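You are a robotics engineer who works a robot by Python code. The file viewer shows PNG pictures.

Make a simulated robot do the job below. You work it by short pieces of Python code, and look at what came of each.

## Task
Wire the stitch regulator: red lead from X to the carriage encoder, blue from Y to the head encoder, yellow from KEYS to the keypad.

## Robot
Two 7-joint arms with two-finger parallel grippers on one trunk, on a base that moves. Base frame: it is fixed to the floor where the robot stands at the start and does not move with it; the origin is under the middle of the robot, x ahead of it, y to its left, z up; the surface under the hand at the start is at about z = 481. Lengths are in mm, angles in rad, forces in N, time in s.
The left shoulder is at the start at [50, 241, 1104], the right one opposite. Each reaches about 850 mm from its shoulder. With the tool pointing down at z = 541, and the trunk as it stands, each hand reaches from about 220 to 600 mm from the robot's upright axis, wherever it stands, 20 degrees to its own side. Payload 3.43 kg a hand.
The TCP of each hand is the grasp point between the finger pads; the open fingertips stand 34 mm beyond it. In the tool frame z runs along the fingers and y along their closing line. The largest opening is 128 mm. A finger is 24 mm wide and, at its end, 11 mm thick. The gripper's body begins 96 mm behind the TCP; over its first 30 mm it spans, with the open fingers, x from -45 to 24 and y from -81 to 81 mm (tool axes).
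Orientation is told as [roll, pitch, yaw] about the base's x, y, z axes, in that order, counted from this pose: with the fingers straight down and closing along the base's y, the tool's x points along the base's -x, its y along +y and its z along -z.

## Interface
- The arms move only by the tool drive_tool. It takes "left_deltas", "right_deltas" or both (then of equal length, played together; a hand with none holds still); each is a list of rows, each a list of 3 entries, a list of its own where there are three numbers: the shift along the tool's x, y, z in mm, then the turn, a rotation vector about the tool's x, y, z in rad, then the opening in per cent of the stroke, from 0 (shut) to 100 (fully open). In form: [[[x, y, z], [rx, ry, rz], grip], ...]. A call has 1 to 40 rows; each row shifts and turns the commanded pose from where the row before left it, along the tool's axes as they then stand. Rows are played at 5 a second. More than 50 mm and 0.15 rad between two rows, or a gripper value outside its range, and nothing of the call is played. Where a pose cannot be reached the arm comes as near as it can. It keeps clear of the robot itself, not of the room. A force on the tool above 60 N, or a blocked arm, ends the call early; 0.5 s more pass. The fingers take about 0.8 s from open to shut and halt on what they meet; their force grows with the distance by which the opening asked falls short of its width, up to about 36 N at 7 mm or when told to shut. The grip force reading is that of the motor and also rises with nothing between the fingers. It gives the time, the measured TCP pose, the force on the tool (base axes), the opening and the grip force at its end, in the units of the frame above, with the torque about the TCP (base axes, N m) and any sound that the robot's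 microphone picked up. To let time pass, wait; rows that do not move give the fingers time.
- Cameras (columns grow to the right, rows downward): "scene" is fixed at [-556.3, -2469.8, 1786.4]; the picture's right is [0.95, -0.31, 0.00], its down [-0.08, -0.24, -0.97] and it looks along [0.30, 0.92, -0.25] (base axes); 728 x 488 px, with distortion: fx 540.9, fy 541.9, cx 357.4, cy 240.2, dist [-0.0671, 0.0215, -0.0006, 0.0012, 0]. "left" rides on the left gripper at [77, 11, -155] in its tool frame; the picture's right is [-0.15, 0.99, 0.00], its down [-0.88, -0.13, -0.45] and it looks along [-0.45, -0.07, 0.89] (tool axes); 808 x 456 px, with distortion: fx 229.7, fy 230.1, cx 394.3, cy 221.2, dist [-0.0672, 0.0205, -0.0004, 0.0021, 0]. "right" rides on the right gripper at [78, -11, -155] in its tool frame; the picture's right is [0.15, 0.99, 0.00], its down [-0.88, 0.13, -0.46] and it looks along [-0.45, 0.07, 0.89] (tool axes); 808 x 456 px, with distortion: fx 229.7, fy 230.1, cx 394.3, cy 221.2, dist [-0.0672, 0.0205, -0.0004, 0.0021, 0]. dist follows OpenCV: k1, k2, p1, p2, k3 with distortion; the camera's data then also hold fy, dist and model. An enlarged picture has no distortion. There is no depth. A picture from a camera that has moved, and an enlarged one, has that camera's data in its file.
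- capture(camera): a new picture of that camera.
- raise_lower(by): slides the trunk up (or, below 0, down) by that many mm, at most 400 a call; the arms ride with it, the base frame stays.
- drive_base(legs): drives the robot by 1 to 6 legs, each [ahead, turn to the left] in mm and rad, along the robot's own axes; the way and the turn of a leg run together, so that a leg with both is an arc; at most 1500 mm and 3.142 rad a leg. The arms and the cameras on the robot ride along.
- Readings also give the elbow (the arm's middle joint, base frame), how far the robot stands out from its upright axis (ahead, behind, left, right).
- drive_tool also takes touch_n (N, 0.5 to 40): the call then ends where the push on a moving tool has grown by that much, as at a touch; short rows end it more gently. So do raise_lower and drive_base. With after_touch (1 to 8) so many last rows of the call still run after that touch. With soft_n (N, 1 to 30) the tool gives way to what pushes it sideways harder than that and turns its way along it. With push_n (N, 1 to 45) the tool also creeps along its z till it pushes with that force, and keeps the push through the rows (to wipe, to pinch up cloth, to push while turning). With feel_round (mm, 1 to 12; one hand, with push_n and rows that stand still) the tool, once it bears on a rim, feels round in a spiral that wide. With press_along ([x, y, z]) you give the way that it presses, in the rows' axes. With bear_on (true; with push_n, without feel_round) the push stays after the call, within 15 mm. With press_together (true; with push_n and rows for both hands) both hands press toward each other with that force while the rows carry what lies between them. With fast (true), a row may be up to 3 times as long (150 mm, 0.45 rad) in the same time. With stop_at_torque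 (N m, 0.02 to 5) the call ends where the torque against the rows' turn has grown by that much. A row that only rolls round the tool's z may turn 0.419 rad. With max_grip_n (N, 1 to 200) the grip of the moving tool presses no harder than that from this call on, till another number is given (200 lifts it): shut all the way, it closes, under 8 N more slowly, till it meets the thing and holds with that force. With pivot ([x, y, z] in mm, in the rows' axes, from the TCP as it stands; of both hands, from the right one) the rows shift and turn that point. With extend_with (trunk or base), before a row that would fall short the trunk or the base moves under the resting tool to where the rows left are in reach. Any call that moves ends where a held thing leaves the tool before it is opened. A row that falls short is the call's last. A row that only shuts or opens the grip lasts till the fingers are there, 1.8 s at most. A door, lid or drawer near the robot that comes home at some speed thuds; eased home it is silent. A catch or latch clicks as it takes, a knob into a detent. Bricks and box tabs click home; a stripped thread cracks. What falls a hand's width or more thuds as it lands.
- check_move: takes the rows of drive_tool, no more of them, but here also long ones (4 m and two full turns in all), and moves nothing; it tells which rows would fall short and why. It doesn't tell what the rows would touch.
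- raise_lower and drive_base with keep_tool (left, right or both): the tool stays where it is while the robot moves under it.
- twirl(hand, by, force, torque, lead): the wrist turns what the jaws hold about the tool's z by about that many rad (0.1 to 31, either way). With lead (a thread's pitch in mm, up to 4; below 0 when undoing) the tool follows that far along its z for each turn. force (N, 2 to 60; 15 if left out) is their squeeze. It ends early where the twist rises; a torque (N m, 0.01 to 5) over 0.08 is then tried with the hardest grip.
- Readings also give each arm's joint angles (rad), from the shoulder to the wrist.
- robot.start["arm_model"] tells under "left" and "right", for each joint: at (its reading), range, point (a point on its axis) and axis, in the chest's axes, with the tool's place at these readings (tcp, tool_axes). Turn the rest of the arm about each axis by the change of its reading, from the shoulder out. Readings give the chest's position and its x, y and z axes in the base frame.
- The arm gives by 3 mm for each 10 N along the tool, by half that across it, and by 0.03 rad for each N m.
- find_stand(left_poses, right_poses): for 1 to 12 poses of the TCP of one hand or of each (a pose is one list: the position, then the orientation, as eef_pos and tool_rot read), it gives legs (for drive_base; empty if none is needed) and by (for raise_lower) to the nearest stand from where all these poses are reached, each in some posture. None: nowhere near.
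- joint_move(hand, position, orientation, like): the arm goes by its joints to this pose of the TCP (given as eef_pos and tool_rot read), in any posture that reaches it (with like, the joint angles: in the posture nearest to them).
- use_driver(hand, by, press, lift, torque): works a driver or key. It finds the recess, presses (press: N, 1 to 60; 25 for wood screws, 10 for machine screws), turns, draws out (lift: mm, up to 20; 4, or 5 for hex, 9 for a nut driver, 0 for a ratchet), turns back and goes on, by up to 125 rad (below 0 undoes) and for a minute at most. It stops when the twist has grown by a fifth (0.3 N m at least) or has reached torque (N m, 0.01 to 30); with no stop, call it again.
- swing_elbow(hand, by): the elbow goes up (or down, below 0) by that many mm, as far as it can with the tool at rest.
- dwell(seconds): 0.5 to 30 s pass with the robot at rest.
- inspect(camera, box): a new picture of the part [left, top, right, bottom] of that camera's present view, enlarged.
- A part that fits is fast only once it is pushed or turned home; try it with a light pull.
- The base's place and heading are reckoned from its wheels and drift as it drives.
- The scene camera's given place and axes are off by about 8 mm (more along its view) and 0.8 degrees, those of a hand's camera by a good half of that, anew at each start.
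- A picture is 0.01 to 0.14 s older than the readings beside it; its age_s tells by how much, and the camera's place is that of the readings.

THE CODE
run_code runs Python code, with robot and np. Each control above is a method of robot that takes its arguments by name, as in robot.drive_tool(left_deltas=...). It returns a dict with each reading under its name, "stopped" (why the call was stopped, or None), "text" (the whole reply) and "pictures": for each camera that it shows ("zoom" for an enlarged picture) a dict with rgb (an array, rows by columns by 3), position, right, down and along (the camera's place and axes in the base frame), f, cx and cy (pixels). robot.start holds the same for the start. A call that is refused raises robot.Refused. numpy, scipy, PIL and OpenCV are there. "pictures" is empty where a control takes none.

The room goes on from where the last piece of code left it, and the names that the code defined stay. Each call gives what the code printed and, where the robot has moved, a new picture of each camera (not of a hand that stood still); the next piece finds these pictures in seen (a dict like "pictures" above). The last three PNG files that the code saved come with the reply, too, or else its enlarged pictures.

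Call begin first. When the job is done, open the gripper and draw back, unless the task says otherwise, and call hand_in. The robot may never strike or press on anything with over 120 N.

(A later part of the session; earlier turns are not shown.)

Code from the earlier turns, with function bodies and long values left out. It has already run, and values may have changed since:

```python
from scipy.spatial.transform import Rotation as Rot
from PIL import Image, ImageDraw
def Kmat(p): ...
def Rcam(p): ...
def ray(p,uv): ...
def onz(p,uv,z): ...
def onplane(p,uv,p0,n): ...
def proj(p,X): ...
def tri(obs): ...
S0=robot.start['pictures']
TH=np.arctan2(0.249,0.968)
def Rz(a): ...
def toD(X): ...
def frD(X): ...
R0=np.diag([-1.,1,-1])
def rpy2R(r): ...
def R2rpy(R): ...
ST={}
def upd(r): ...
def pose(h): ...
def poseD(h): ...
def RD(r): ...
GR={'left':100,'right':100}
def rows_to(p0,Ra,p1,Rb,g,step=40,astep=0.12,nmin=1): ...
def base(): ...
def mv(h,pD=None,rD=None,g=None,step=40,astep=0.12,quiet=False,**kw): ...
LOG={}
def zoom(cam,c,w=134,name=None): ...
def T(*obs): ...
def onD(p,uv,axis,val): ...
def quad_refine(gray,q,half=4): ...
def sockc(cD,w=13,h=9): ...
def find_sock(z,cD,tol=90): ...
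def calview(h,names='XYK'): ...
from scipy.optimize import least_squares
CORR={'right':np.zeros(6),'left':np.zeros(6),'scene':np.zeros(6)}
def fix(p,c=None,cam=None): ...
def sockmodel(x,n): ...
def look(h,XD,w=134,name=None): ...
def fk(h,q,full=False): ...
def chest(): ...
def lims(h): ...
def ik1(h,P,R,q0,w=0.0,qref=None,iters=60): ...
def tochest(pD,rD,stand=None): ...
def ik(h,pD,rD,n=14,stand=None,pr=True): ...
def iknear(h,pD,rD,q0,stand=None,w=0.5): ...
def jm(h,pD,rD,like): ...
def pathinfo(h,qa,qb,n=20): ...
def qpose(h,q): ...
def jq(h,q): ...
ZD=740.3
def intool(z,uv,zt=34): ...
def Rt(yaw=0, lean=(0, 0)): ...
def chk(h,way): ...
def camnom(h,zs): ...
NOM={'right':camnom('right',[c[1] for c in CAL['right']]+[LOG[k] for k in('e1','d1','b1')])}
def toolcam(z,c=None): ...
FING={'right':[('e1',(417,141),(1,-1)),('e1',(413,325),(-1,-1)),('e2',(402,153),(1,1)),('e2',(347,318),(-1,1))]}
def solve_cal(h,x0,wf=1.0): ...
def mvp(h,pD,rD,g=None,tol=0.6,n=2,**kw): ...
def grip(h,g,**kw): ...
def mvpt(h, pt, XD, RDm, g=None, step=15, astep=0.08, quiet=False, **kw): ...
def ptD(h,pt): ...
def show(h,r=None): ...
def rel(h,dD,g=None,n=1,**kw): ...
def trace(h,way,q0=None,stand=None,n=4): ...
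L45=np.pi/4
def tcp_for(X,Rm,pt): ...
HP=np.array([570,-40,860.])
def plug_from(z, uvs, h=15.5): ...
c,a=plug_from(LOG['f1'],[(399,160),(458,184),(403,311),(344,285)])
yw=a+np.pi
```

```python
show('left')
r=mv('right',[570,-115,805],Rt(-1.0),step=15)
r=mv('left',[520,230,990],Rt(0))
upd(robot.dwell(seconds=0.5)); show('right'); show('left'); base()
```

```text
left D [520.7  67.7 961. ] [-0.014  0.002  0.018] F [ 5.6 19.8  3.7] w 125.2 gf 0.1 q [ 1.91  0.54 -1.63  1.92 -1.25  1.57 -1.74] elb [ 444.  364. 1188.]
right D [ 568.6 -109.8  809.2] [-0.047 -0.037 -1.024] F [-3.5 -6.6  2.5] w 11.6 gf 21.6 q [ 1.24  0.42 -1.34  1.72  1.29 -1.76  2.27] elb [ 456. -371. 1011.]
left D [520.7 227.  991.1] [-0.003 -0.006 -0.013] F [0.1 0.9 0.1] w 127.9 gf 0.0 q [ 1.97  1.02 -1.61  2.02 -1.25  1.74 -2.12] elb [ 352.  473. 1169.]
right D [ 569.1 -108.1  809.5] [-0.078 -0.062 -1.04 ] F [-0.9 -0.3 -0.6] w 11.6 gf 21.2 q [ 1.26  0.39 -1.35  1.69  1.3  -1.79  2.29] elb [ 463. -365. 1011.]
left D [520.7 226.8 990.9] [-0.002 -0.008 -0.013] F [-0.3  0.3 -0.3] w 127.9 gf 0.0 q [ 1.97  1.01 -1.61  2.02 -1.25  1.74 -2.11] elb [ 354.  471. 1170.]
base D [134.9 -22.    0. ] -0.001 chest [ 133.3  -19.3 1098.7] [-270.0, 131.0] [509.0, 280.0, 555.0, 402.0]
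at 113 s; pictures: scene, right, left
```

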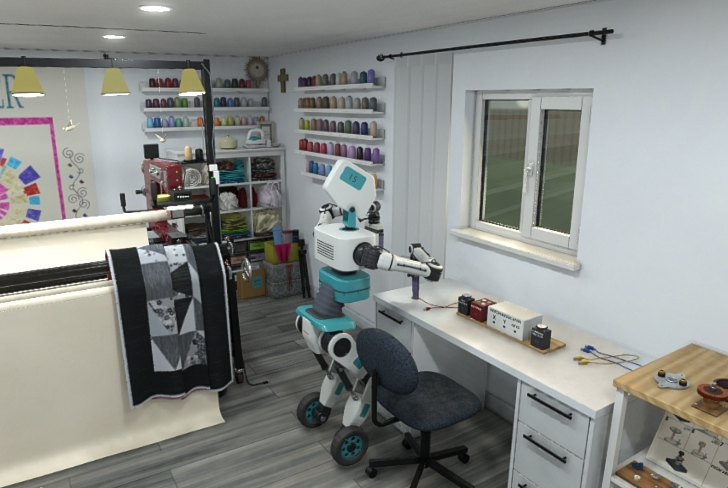

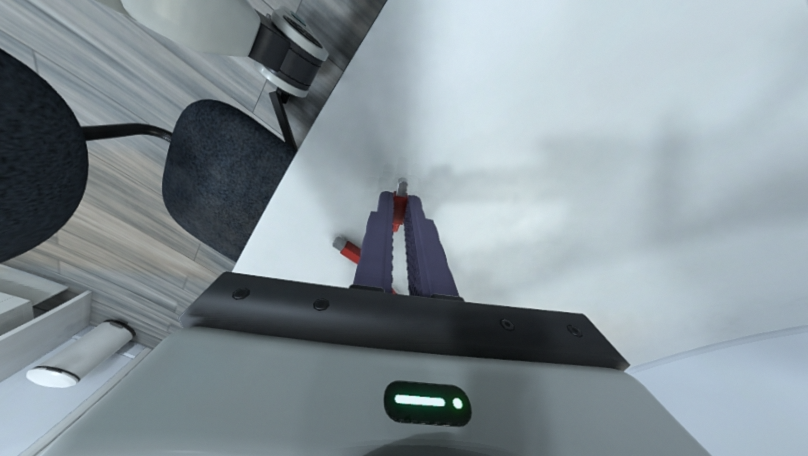

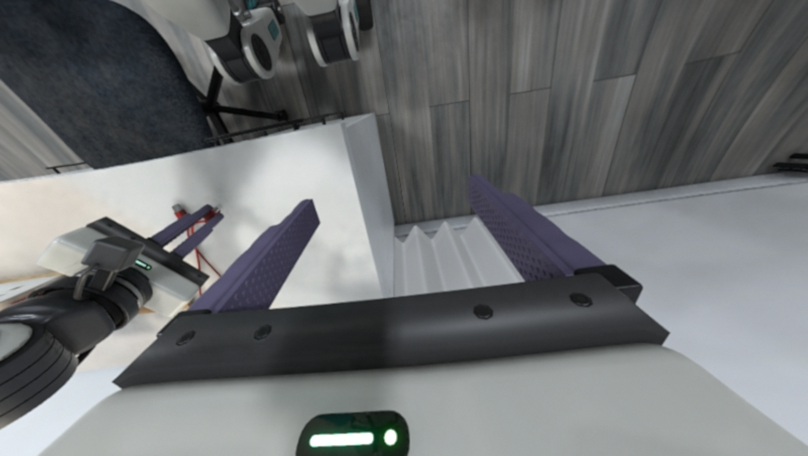

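```python
from scipy.spatial import cKDTree
def boxpts(x,y,z,s=8):
    ax=[np.linspace(a,b,max(2,int(np.ceil((b-a)/s))+1)) for a,b in(x,y,z)]
    G=np.stack(np.meshgrid(*ax,indexing='ij'),-1); m=np.ones(G.shape[:3],bool); m[1:-1,1:-1,1:-1]=False
    return G[m]
def handpts(h,w,fingers=True):
    sg=1 if h=='left' else -1
    P=[boxpts((-45,24),(-81,81),(-126,-96)),boxpts((-50,40),(-72,72),(-170,-126),12),boxpts((50,112),(sg*11-30,sg*11+30),(-200,-135),12),boxpts((-48,48),(-48,48),(-285,-170),16)]
    if fingers:
        for s_ in(1,-1):
            for z0,z1,t in[(10,34,11),(-40,10,18),(-96,-40,25)]:
                P.append(boxpts((-12,12),sorted((s_*w/2,s_*(w/2+t))),(z0,z1),3 if z0>0 else 6))
    return np.vstack(P)
BOX=[((650,800),(-895,-335),(700,756)),((658,800),(-765,-550),(700,858)),((658,760),(-520,-345),(700,868)),((658,740),(-880,-810),(700,868)),((457,1050),(-1295,155),(700,740.3)),((500,1050),(-2200,-1315),(0,860)),((10,130),(-730,-295),(400,890)),((985,1200),(-2000,2000),(0,2500))]
def envdist(P):
    out=[]
    for b in BOX:
        b=np.array(b,float); d=np.maximum(np.maximum(b[:,0]-P,P-b[:,1]),0); out.append(np.linalg.norm(d,axis=1).min())
    return np.array(out)
def cloud(h,pD,Rm,w=None,fingers=True): return handpts(h,ST[h+'_gripper_width'] if w is None else w,fingers)@Rm.T+pD
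def curD(h):
    p,R=pose(h); return toD(p),Rz(-TH)@R
def other(h): return 'left' if h=='right' else 'right'
def armcloud(h):
    p,R=curD(h); e=toD(ST[h+'_elbow']); w=p-236*R[:,2]
    sph=np.array([[a,b,c] for a in(-1,0,1) for b in(-1,0,1) for c in(-1,0,1) if (a,b,c)!=(0,0,0)],float); sph=55*sph/np.linalg.norm(sph,axis=1)[:,None]
    return np.vstack([cloud(h,p,R)]+[e+(w-e)*t+sph for t in np.linspace(0,1,10)])
def clear(h,pD,Rm,w=None,n=8):
    p0,Ra=curD(h); tr=cKDTree(armcloud(other(h))); rv=Rot.from_matrix(Ra.T@Rm).as_rotvec(); hh=1e9; ee=np.full(len(BOX),1e9)
    for t in np.arange(1,n+1)/n:
        P=cloud(h,p0+(np.array(pD)-p0)*t,Ra@Rot.from_rotvec(rv*t).as_matrix(),w)
        hh=min(hh,tr.query(P)[0].min()); ee=np.minimum(ee,envdist(P))
    return hh,ee
def go(h,pD,Rm,g=None,hmin=20,emin=4,precise=False,**kw):
    w=max(ST[h+'_gripper_width'],1.28*(g or 0))
    hh,ee=clear(h,pD,Rm,w)
    if hh<hmin or ee.min()<emin: raise RuntimeError('clearance hand %.0f env %s'%(hh,ee.round()))
    r=(mvp if precise else mv)(h,np.array(pD,float),Rm,g,**kw)
    if 'out of reach' in r['text'] or (r['stopped'] and 'touch_n' not in kw): raise RuntimeError(r['text'][-400:])
    return r
print(clear('right',[570,-60,800],Rt(-1.1)))
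r=go('right',[570,-60,800],Rt(-1.1),step=15,precise=True)
r=mv('right',[570,-60,777.6],Rt(-1.1),step=3,touch_n=3)
r=grip('right',22)
r=mv('right',[570,-60,830],Rt(-1.1),step=15)
upd(robot.dwell(seconds=0.5))
z=look('right',[565,-55,755],110,'g1')
```

```text
(np.float64(94.78700299666721), array([ 230.874,  403.216,  219.277,  651.974,   25.7  , 1142.842,  403.634,  319.173]))
right D [568.7 -59.9 800. ] [ 0.005  0.    -1.099] F [-0.4 -0.2 -0.1] w 11.6 gf 21.1 q [ 1.24  0.32 -1.36  1.66  1.26 -1.7   2.39] elb [ 468. -342. 1003.]
right D [570.7 -61.  777.8] [ 0.001  0.005 -1.107] F [-0.3 -0.4 -1. ] w 11.6 gf 21.1 q [ 1.2   0.32 -1.38  1.64  1.23 -1.66  2.37] elb [ 465. -344.  993.]
right D [570.7 -61.  777.8] [ 0.002  0.005 -1.107] F [0.9 0.6 0. ] w 28.4 gf 0.1 q [ 1.2   0.32 -1.38  1.64  1.23 -1.66  2.37] elb [ 465. -344.  993.]
right D [570.7 -60.8 830.4] [-0.004  0.002 -1.097] F [ 0.4 -0.6  0.9] w 28.4 gf 0.1 q [ 1.27  0.31 -1.32  1.66  1.3  -1.75  2.38] elb [ 472. -338. 1020.]
at 121 s; pictures: scene, right, 195_zoom.png
```

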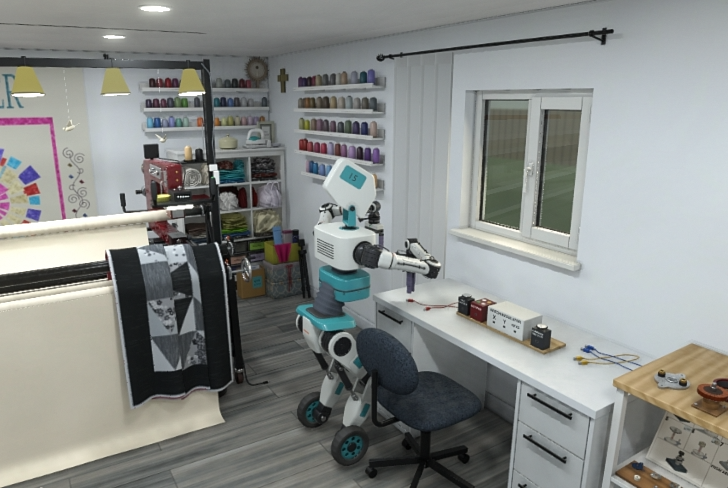

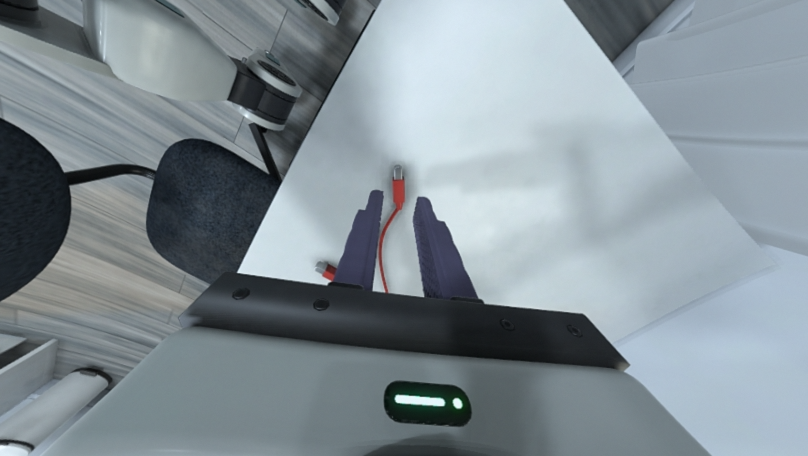

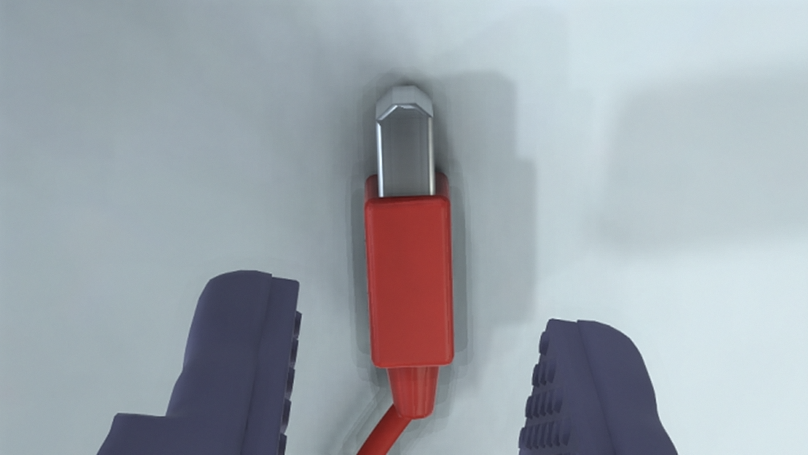

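```python
cA,aA=plug_from(LOG['g1'],[(365,198),(450,196),(454,366),(372,368)])
r=go('right',[560,-80,880],Rt(-1.0),quiet=True)
r=go('right',[520,-450,900],Rt(0))
r=go('left',[540,40,900],Rt(1.0),quiet=True)
r=go('left',[cA[0]+26*np.cos(aA),cA[1]+26*np.sin(aA),840],Rt(aA),precise=True)
z1=zoom('left',(312,212),110,'h1'); z2=zoom('left',(472,190),110,'h2')
```

```text
centre [570.601 -61.086 755.8  ] dir 2.242634117253419 len 25.67581745217129 wid 11.904195383223131 12.052962052557168
right D [ 522.9 -450.9  898.4] [0.004 0.001 0.004] F [ 0.5 -0.3  0.5] w 28.4 gf 0.2 q [ 1.3   1.41 -1.18  1.89  1.57 -1.7   0.46] elb [ 247. -569. 1094.]
left D [554.8 -41.1 839.4] [0.    0.002 2.244] F [-0.9  0.9 -0.2] w 127.9 gf 0.0 q [ 1.75  0.14 -1.87  1.6  -1.4   1.29  0.52] elb [ 493.  245. 1153.]
at 131 s; pictures: scene, right, left, 205_zoom.png, 206_zoom.png
```

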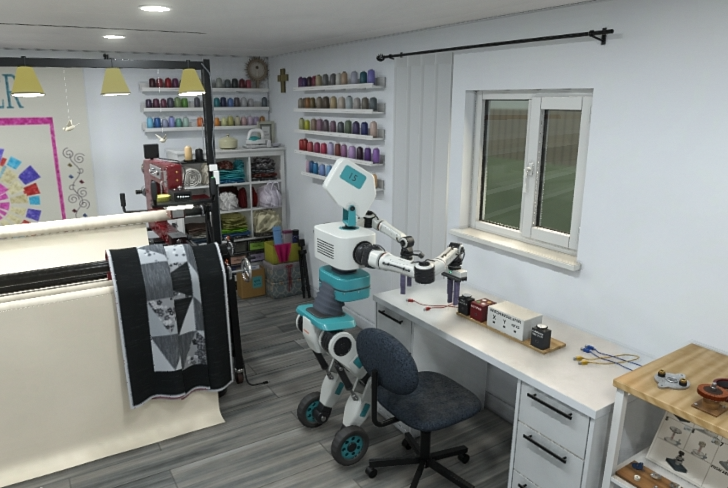

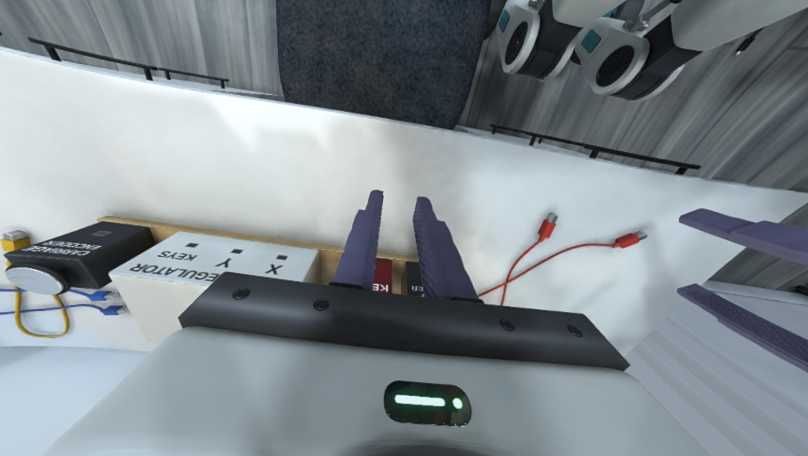

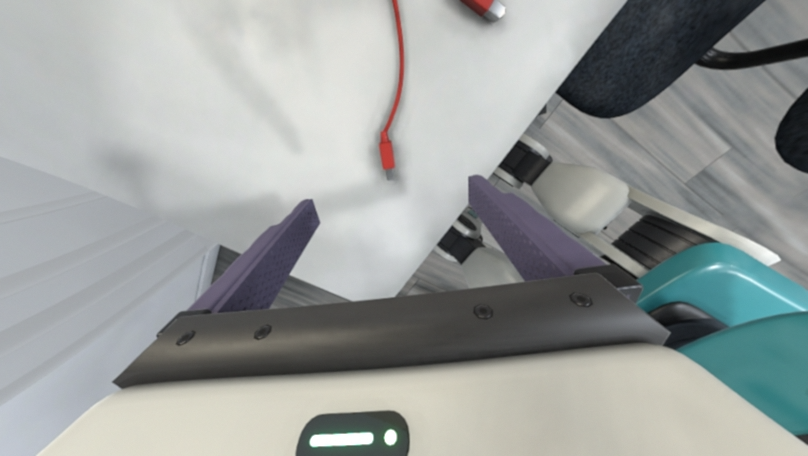

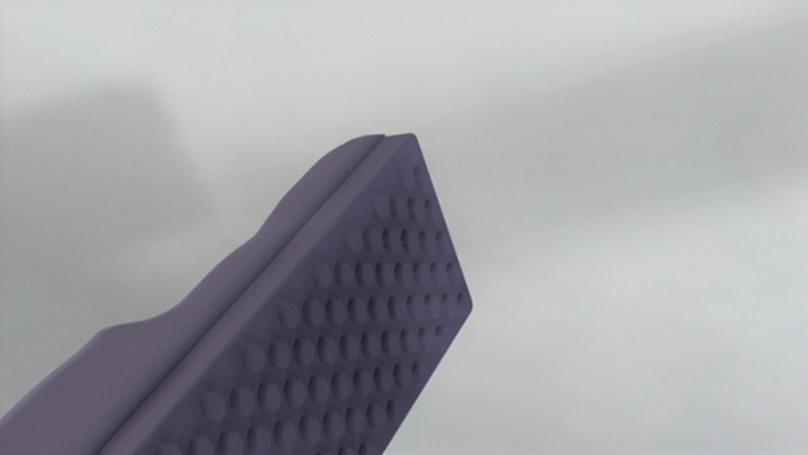

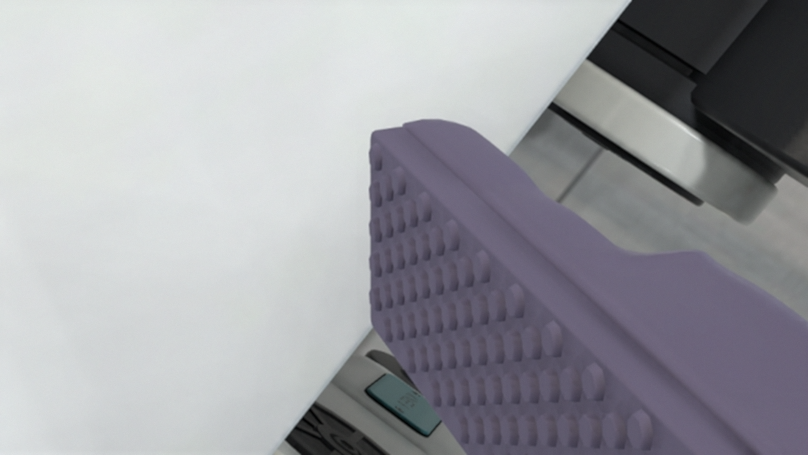

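```python
zst=dict(S0['left']); zst['tool']=(np.array(robot.start['left_eef_pos']),rpy2R(robot.start['left_tool_rot']))
NOM['left']=camnom('left',[LOG['a3'],LOG['h1'],zst])
NOM['left']=(np.array([77.3,10.8,-155.0]),NOM['left'][1]); print(NOM['left'][1],NOM['right'][1])
FING['left']=[('h1',(415,132),(1,-1)),('h1',(473,307),(-1,-1)),('h2',(371,131),(1,1)),('h2',(372,324),(-1,1))]
def resf(c):
    return np.concatenate([(proj(toolcam(LOG[k],c),[a*11.875,b*64.85,34])[0]-uv)/2 for k,uv,(a,b) in FING['left']]+[c[:3]/4,c[3:]/0.007])
sl=least_squares(resf,np.zeros(6),x_scale=[1,1,1,.01,.01,.01]); print(sl.x,sl.fun); CORR['left']=sl.x
r=go('left',[cA[0]+26*np.cos(aA),cA[1]+26*np.sin(aA),797],Rt(aA),g=20,precise=True)
z=zoom('left',(392,185),110,'h3')
```

```text
cam in tool [  77.639   11.756 -155.509] [0.551 0.906 1.043]
[[-0.147  0.989 -0.   ]
 [-0.881 -0.131 -0.455]
 [-0.45  -0.067  0.891]] [[ 0.146  0.989  0.   ]
 [-0.881  0.13  -0.456]
 [-0.451  0.066  0.89 ]]
[ 3.123  0.376 11.188  0.002 -0.003 -0.   ] [-0.048 -0.575  0.564  0.578  0.057 -0.596 -0.503  0.663  0.781  0.094  2.797  0.3   -0.406 -0.02 ]
left D [553.4 -40.6 795.7] [ 0.002 -0.002  2.234] F [ 0.7 -0.4 -0.8] w 26.3 gf 0.0 q [ 1.68  0.12 -1.92  1.58 -1.46  1.23  0.52] elb [ 492.  239. 1130.]
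at 134 s; pictures: scene, left, 213_zoom.png
```

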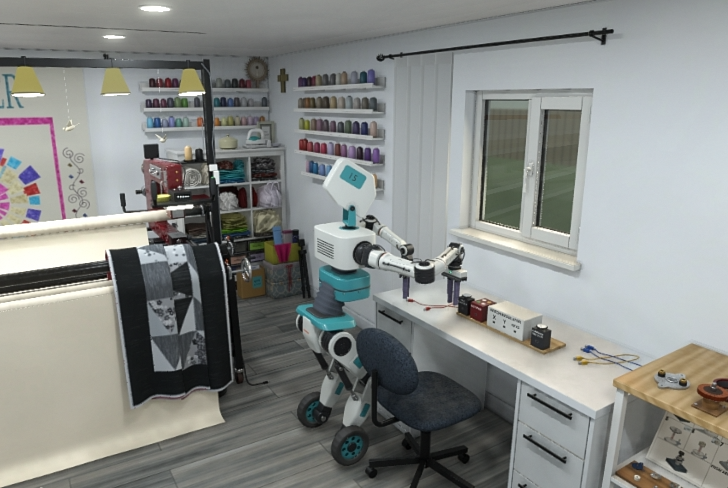

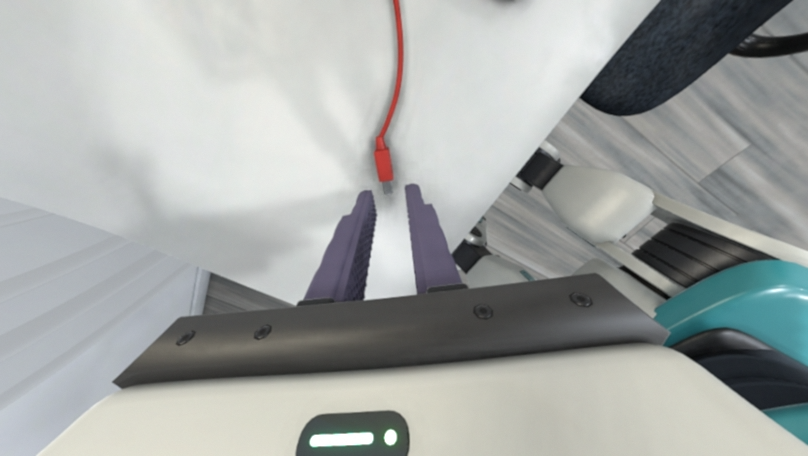

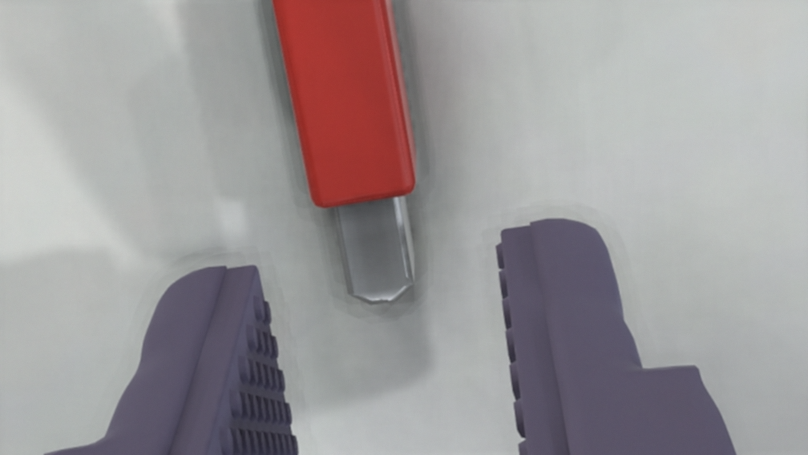

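```python
def tl(z,uv,zt): return onplane(toolcam(z),uv,[0,0,zt],[0,0,1])
z=LOG['h3']; zt=poseD('left')[0][2]-(ZD+15.5)
for uv in [(313,208),(416,193),(272,0),(391,0),(258,265),(501,230)]: print(uv,tl(z,uv,zt if uv[1]<220 else 34))
for uv in [(351,293),(414,284),(371,304),(390,301)]: print(uv,tl(z,uv,zt+1.5))
```

```text
(313, 208) [15.476 -7.231 39.9  ]
(416, 193) [15.491  4.695 39.9  ]
(272, 0) [39.026 -7.534 39.9  ]
(391, 0) [37.139  5.195 39.9  ]
(258, 265) [ 11.635 -13.876  34.   ]
(501, 230) [11.678 13.717 34.   ]
(351, 293) [ 4.127 -4.776 41.4  ]
(414, 284) [ 4.143  2.761 41.4  ]
(371, 304) [ 2.414 -2.657 41.4  ]
(390, 301) [ 2.456 -0.369 41.4  ]
at 134 s; pictures: none, as the robot has not moved
```

```python
def relt(h,d,rv=(0,0,0),g=None,n=1,hold=0,**kw):
    if g is not None: GR[h]=g
    rows=[[[float(a)/n for a in d],[float(a)/n for a in rv],float(GR[h])]]*n+[[[0,0,0],[0,0,0],float(GR[h])]]*hold
    r=upd(robot.drive_tool(**{h+'_deltas':rows},**kw)); show(h,r); return r
r=relt('left',[2.3,-1.2,0])
r=relt('left',[0,0,19],n=8,touch_n=3)
z=zoom('left',(392,180),110,'h4')
r=grip('left',0,max_grip_n=30)
r=relt('left',[0,0,-40],n=4)
z=zoom('left',(392,180),110,'h5')
```

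```text
left D [555.4 -40.7 796.4] [ 0.002 -0.002  2.234] F [ 0.2 -0.1 -0.2] w 26.3 gf 0.0 q [ 1.68  0.12 -1.92  1.57 -1.46  1.23  0.52] elb [ 492.  238. 1129.]
left D [556.5 -41.4 777.4] [ 0.002 -0.002  2.234] F [ 0.1 -0.1  0.5] w 26.3 gf 0.0 q [ 1.64  0.11 -1.95  1.55 -1.48  1.21  0.51] elb [ 495.  235. 1118.]
left D [556.4 -41.4 777.3] [0.    0.002 2.235] F [ 0.4 -0.7 -0.4] w 6.6 gf 31.2 q [ 1.64  0.11 -1.95  1.56 -1.49  1.2   0.52] elb [ 492.  232. 1121.]
left D [555.5 -40.8 817.7] [0.    0.002 2.237] F [ 0.3 -0.3  0.2] w 6.6 gf 30.7 q [ 1.72  0.13 -1.91  1.59 -1.42  1.25  0.51] elb [ 490.  236. 1145.]
at 139 s; pictures: scene, left, 217_zoom.png, 220_zoom.png
```

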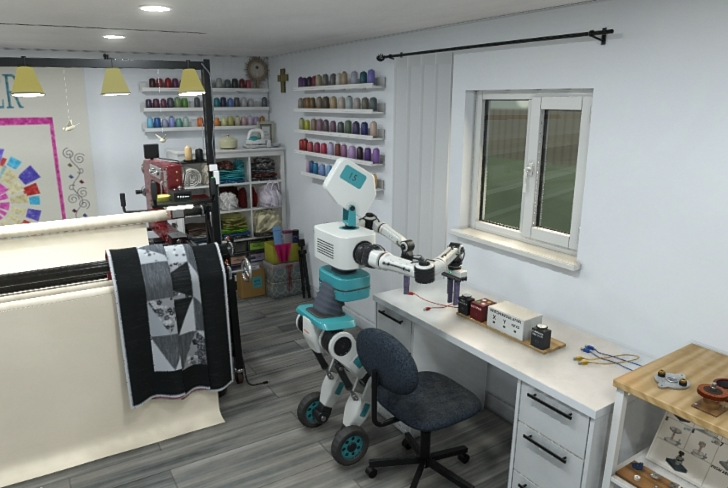

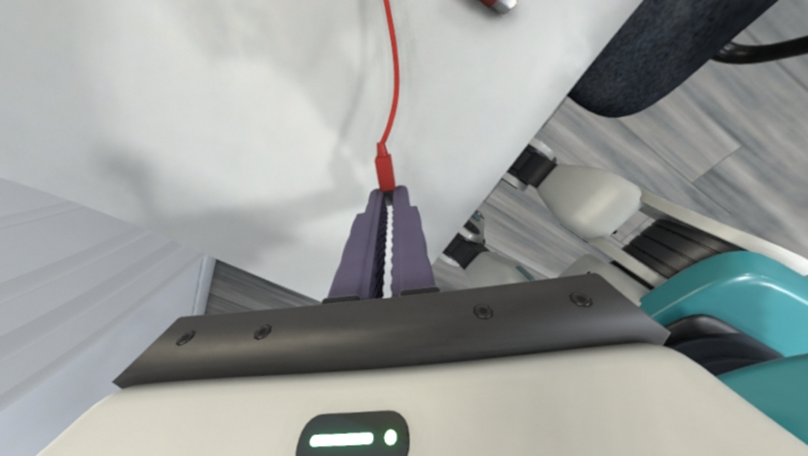

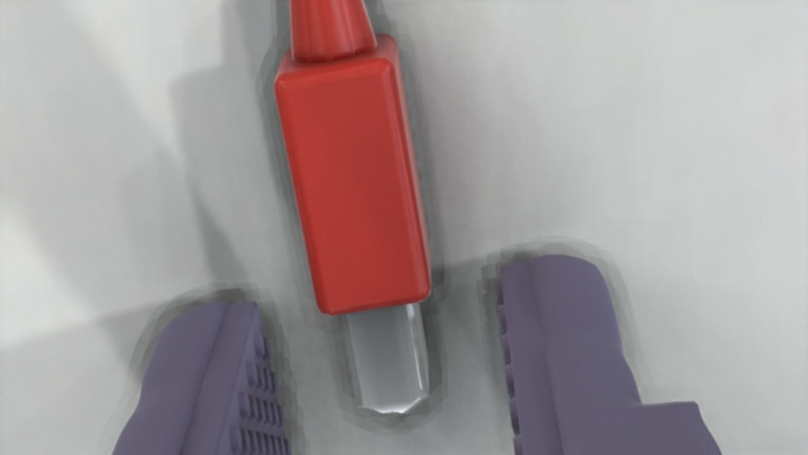

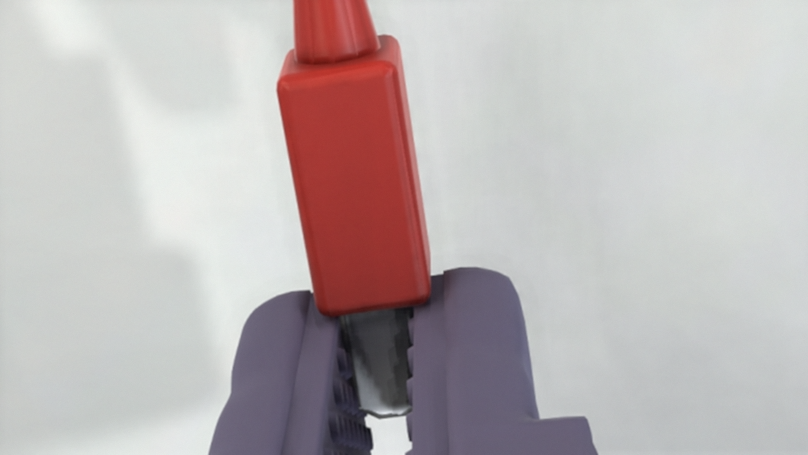

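```python
def Rx(a): return Rot.from_euler('x',a).as_matrix()
def Ry(a): return Rot.from_euler('y',a).as_matrix()
PITCH=-0.25
RI=Ry(PITCH)@R0      # inserting hand relative to the plug
HP=np.array([590,-50,860.])
PB=np.array([26.3,0,29.])
RL=Rx(-L45)@R0
r=go('left',tcp_for([580,-55,850],Rt(1.1),PB),Rt(1.1),step=15,astep=0.08,quiet=True)
r=go('left',tcp_for(HP,RL,PB),RL,step=15,astep=0.08,precise=True)
RR=Rx(L45)@RI
GP=np.array([0,0,24.])
tgt=tcp_for(HP-[4.5,0,0],RR,GP); pre=tgt-45*RR[:,2]
print(tgt,pre,clear('right',pre,RR),clear('right',tgt,RR,w=28))
r=go('right',pre,RR,g=24,precise=True)
z=look('right',HP,134,'i1'); z=look('left',HP,134,'i2')
```

```text
left D [616.5 -29.1 880.8] [-0.785 -0.001 -0.001] F [-0.2 -0.9  0.7] w 6.6 gf 31.0 q [ 1.38  0.62 -1.48  1.65 -1.25  0.91 -2.29] elb [ 445.  384. 1056.]
[579.562 -66.443 876.443] [568.429 -97.274 907.274] (np.float64(22.39146686334904), array([143.916, 165.213, 104.254, 346.726, 120.894, 827.854, 303.938, 396.532])) (np.float64(4.9299485799752745), array([133.315, 164.003, 100.272, 348.544,  93.072, 831.072, 306.048, 385.399]))
right D [567.6 -98.1 906.8] [ 0.801 -0.18  -0.181] F [ 0.4  0.2 -0.4] w 30.6 gf 0.1 q [ 1.15  1.   -1.22  2.13  1.51 -0.88  1.14] elb [ 353. -514. 1034.]
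at 152 s; pictures: scene, right, left, 233_zoom.png, 235_zoom.png
```

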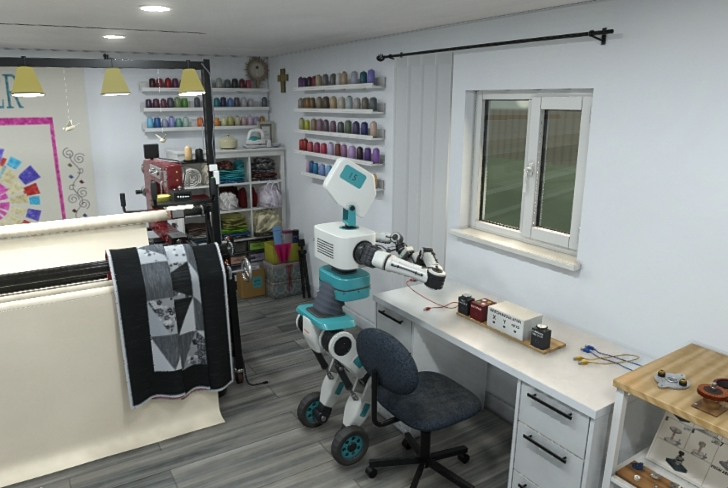

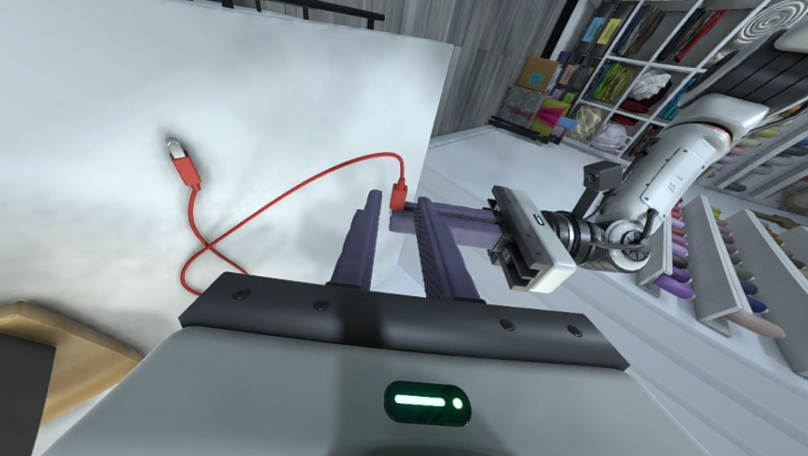

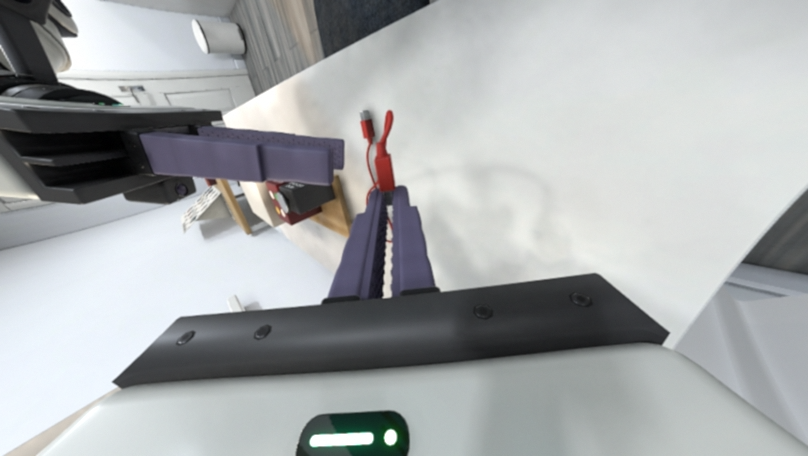

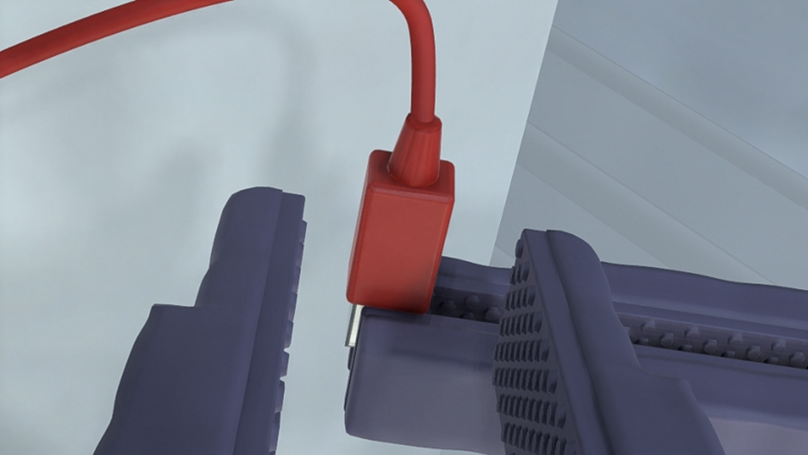

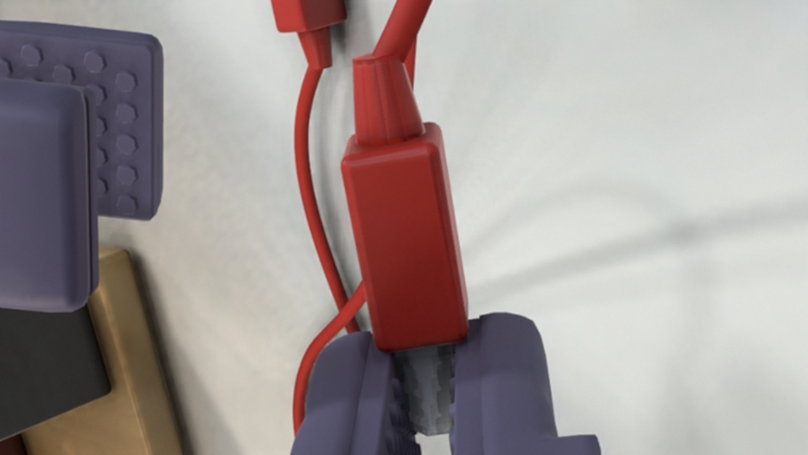

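```python
def plug_edges():
    E=[]
    def box(x0,x1,y,z):
        V=np.array([[a,b,c] for a in(x0,x1) for b in(-y,y) for c in(-z,z)],float)
        for i in range(8):
            for j in range(i+1,8):
                if (V[i]!=V[j]).sum()==1: E.append((V[i],V[j]))
    box(-26,0,8,6); box(0,10,6,4); box(13,13.01,6,1.5)
    return E
def overlay(z,cam,items,fn='ov.png'):
    im=Image.fromarray(z['rgb']).convert('RGB'); d=ImageDraw.Draw(im)
    for edges,col in items:
        for a,b in edges:
            uv=proj(cam,[a,b]); d.line([tuple(uv[0]),tuple(uv[1])],fill=col,width=1)
    im.save(fn)
def tf(E,p,R): return [(p+R@a,p+R@b) for a,b in E]
def fit_plug(obs,p0,R0_,sp=3,sr=0.05):
    # obs: list of (cam, modelpt, uv)
    def res(x):
        R=R0_@Rot.from_rotvec(x[3:]).as_matrix()
        return np.concatenate([(proj(c,p0+x[:3]+R@np.array(m,float))[0]-uv)/2 for c,m,uv in obs]+[x[:3]/sp,x[3:]/sr])
    s=least_squares(res,np.zeros(6),x_scale=[1,1,1,.01,.01,.01]); print('fit d',s.x,'res',(s.fun[:-6]*2).round(1))
    return p0+s.x[:3],R0_@Rot.from_rotvec(s.x[3:]).as_matrix()
# predicted plug in right tool frame, from the left hand's pose
pl,Rl=curD('left'); pr,Rr=curD('right')
Rp=Rl@R0.T@Rx(np.pi/2); pf=pl+Rl@np.array([13.3,0,29])
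p0=Rr.T@(pf-pr); R0p=Rr.T@Rp; print(p0)
z=LOG['i1']; cam=toolcam(z)
obs=[(cam,(-26,-8,6),(366,190)),(cam,(-26,8,6),(454,201)),(cam,(0,-8,6),(346,301)),(cam,(0,8,6),(430,314)),(cam,(-26,-8,-6),(371,149)),(cam,(-26,8,-6),(455,161))]
p1,R1=fit_plug(obs,p0,R0p,sp=1.5,sr=0.02); print(p1)
overlay(z,cam,[(tf(plug_edges(),p0,R0p),'yellow'),(tf(plug_edges(),p1,R1),'lime')])
print('wanted',RI.T@np.array([17.5,0,0])+GP)
```

```text
[-17.553   1.269  73.994]
fit d [-1.695  0.401  3.476  0.     0.033  0.005] res [-2.2 -2.9  4.1 -0.1 -2.4  3.5  1.2  2.8 -3.8 -2.2  3.  -0.7]
[-19.248   1.671  77.469]
wanted [-16.956   0.     28.33 ]
at 152 s; pictures: ov.png
```

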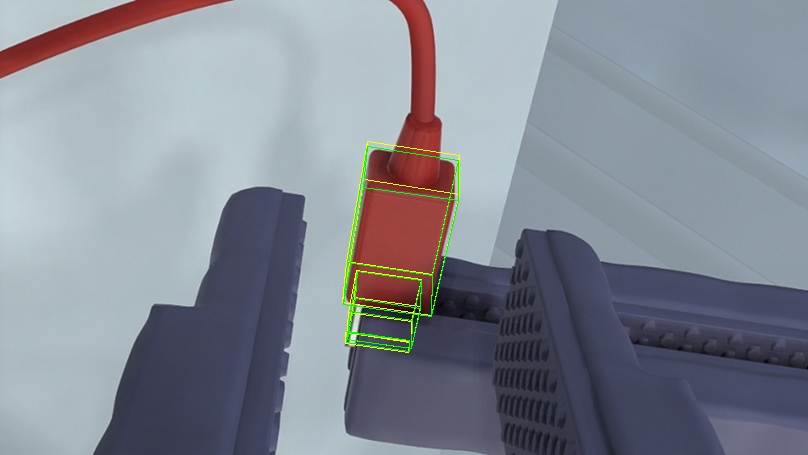

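```python
r=relt('right',[-0.5,1.5,0])
r=relt('right',[0,0,45.5],n=15,touch_n=3)
z=look('right',HP,134,'i3'); z=look('left',HP,134,'i4')
```

```text
right D [569.7 -96.7 908.9] [ 0.802 -0.181 -0.179] F [0.5 0.4 0.7] w 30.6 gf 0.0 q [ 1.15  0.99 -1.21  2.13  1.51 -0.88  1.15] elb [ 352. -513. 1038.]
right D [581.5 -65.6 877.2] [ 0.794 -0.176 -0.178] F [-0.2 -0.4  0.2] w 30.6 gf 0.1 q [ 1.15  0.88 -1.29  2.06  1.4  -0.84  1.21] elb [ 377. -491. 1022.]
at 156 s; pictures: scene, right, 240_zoom.png, 242_zoom.png
```

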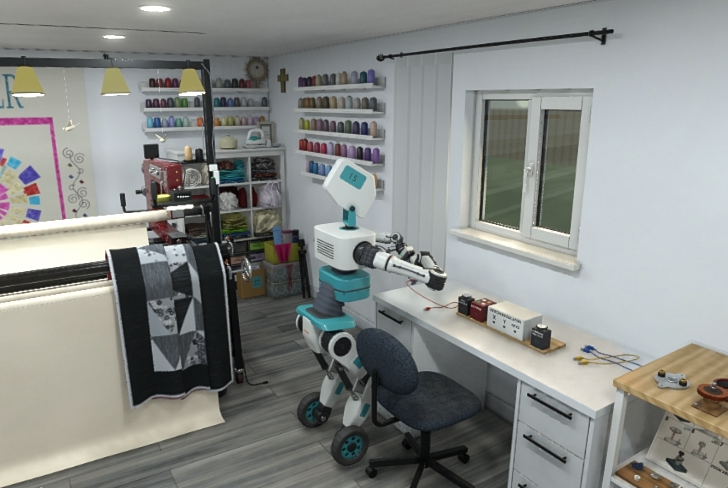

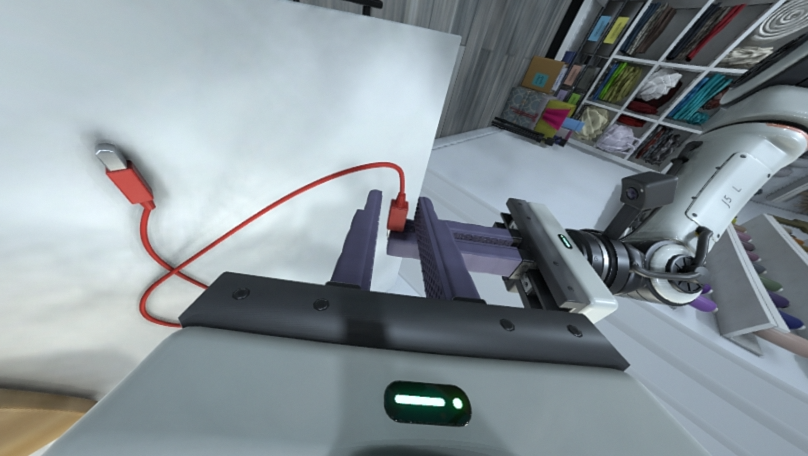

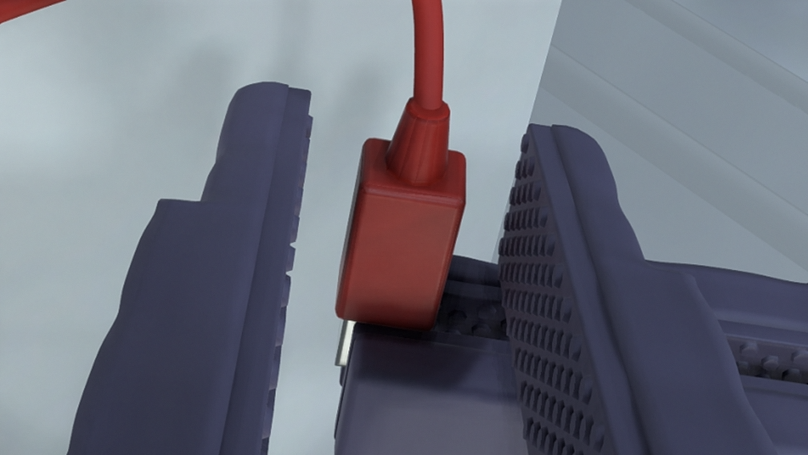

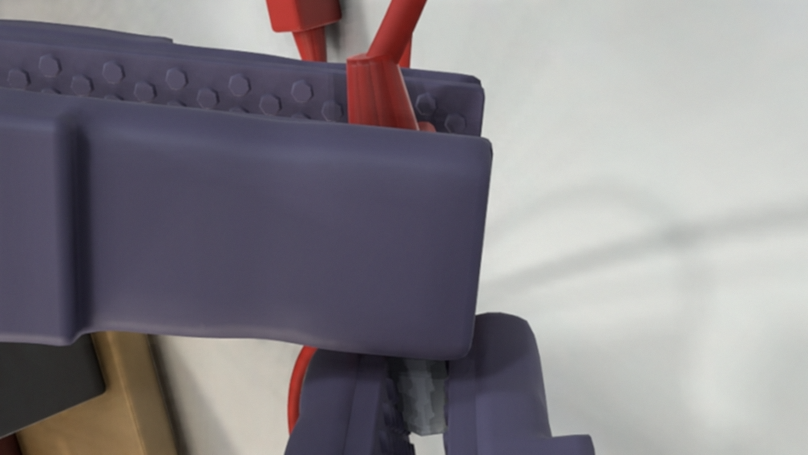

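```python
r=grip('right',0,max_grip_n=200); show('left')
r=grip('left',22)
r=relt('left',[-6,0,-25],n=3)
z=look('left',HP,134,'i5')
r=relt('left',[-10,0,-60],n=3)
z=zoom('right',(398,222),110,'i6')
```

```text
right D [581.4 -65.8 877. ] [ 0.793 -0.178 -0.177] F [-0.1 -0.6 -0.7] w 13.8 gf 35.5 q [ 1.15  0.88 -1.29  2.06  1.4  -0.84  1.21] elb [ 375. -490. 1021.]
left D [616.4 -29.  880.9] [-0.784  0.    -0.002] F [-0.1  0.8  1.1] w 6.6 gf 31.5 q [ 1.38  0.62 -1.48  1.65 -1.25  0.91 -2.29] elb [ 445.  384. 1056.]
left D [616.5 -29.  880.9] [-0.784  0.    -0.002] F [-0.6 -0.2 -0.6] w 27.8 gf 0.1 q [ 1.38  0.62 -1.48  1.65 -1.25  0.91 -2.29] elb [ 445.  384. 1056.]
left D [623.3 -10.6 898.6] [-0.785  0.001 -0.001] F [ 0.6 -0.5 -0.2] w 27.8 gf 0.0 q [ 1.4   0.66 -1.45  1.64 -1.2   0.96 -2.32] elb [ 442.  396. 1060.]
left D [632.1  30.7 942.1] [-0.785 -0.001 -0.001] F [-1.1  0.5 -1.2] w 27.8 gf 0.0 q [ 1.45  0.74 -1.38  1.63 -1.12  1.09 -2.37] elb [ 426.  414. 1078.]
at 160 s; pictures: scene, right, left, 248_zoom.png, 250_zoom.png
```

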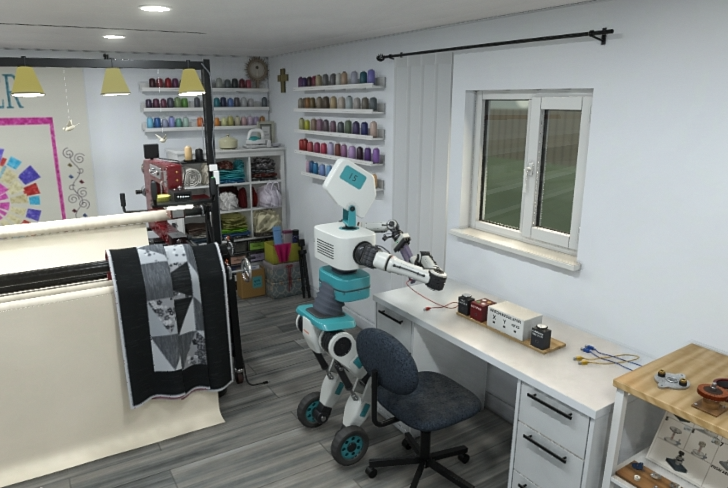

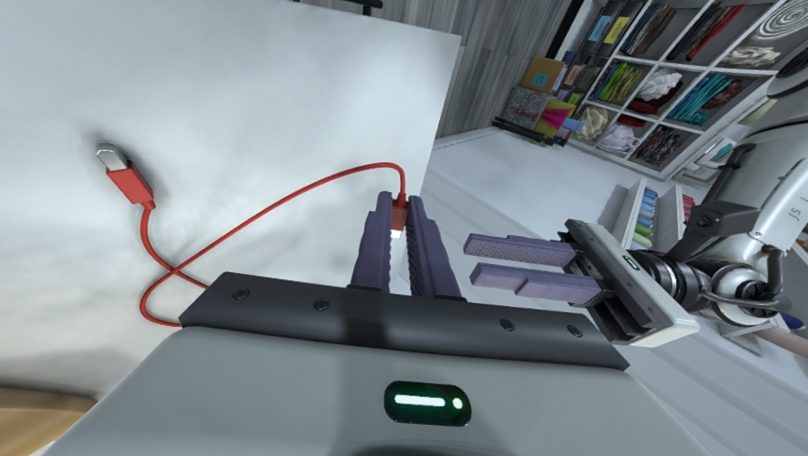

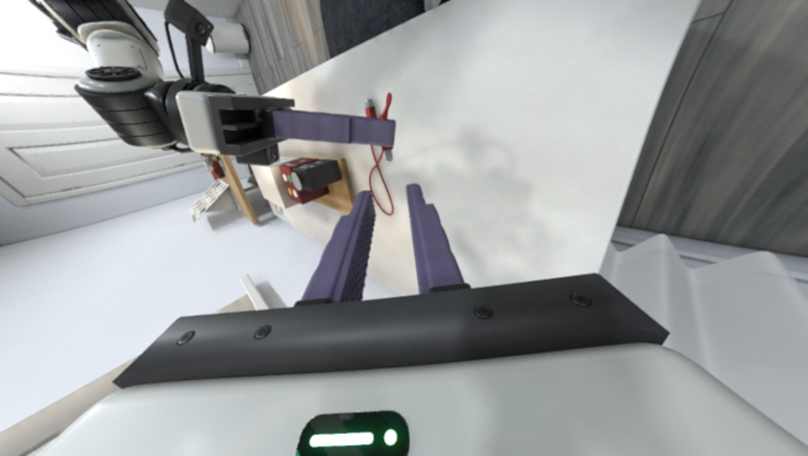

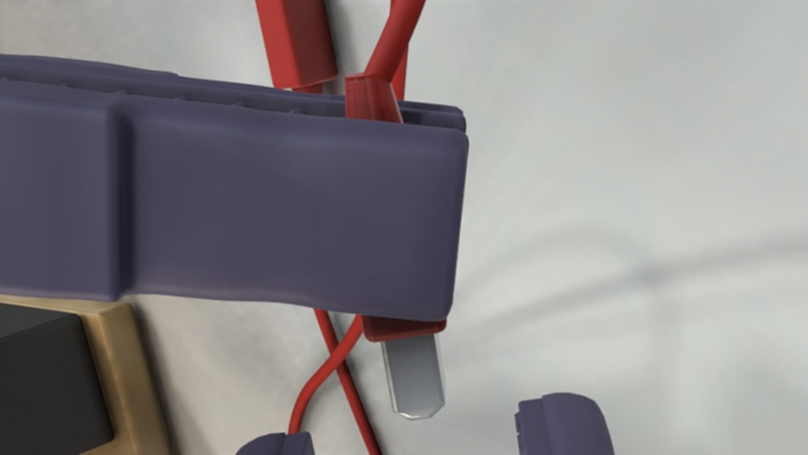

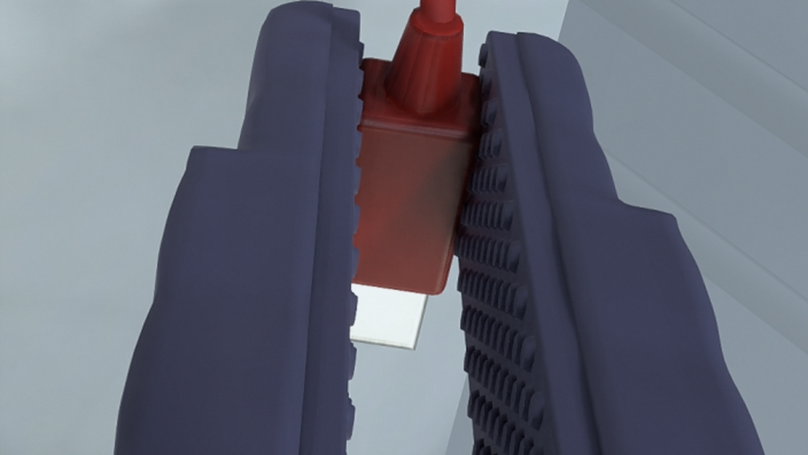

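```python
def cam_in(z,pose_):
    # camera of picture z (corrected) expressed in the frame of pose_ (base frame pose)
    c=fix(z); p,R=pose_; q=dict(c); q['position']=R.T@(c['position']-p); M=Rcam(c)@R; q['right'],q['down'],q['along']=M; return q
def ony(c,uv,y): return onplane(c,uv,[0,y,0],[0,1,0])
c5=cam_in(LOG['i5'],pose('right'))
for n,uv,y in [('ftip rear',(468,129),13),('ftip front',(452,320),13),('f front',(130,296),18),('f rear',(130,97),18),('body f lo',(446,333),7.5),('body f up',(365,342),7.5),('nose base lo',(437,336),6),('nose base up',(384,342),6),('nose sh lo',(445,404),6),('nose sh up',(392,409),6),('tip',(420,419),6),('boot',(368,76),0)]:
    print(n,ony(c5,uv,y))
c6=toolcam(LOG['i6'])
pP=RI.T@np.array([17.5,0,0])+GP; RP=RI.T
overlay(LOG['i6'],c6,[(tf(plug_edges(),pP,RP),'yellow')],'ov.png')
overlay(LOG['i5'],c5,[(tf(plug_edges(),pP,RP),'yellow'),([(np.array([a,y,34.]),np.array([a,y,-20.])) for a in(-12,12) for y in(7,18)]+[(np.array([-12,y,34.]),np.array([12,y,34.])) for y in(7,18)],'cyan')],'ov2.png')
```

```text
ftip rear [14.232 13.    32.026]
ftip front [-11.404  13.     32.548]
f front [-11.143  18.    -11.537]
f rear [ 14.374  18.    -11.39 ]
body f lo [-14.835   7.5    32.1  ]
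body f up [-17.334   7.5    20.443]
nose base lo [-15.82    6.     30.883]
nose base up [-17.485   6.     23.195]
nose sh lo [-26.066   6.     33.103]
nose sh up [-27.631   6.     25.219]
tip [-28.79   6.    29.57]
boot [18.165  0.    17.917]
at 160 s; pictures: ov.png, ov2.png
```

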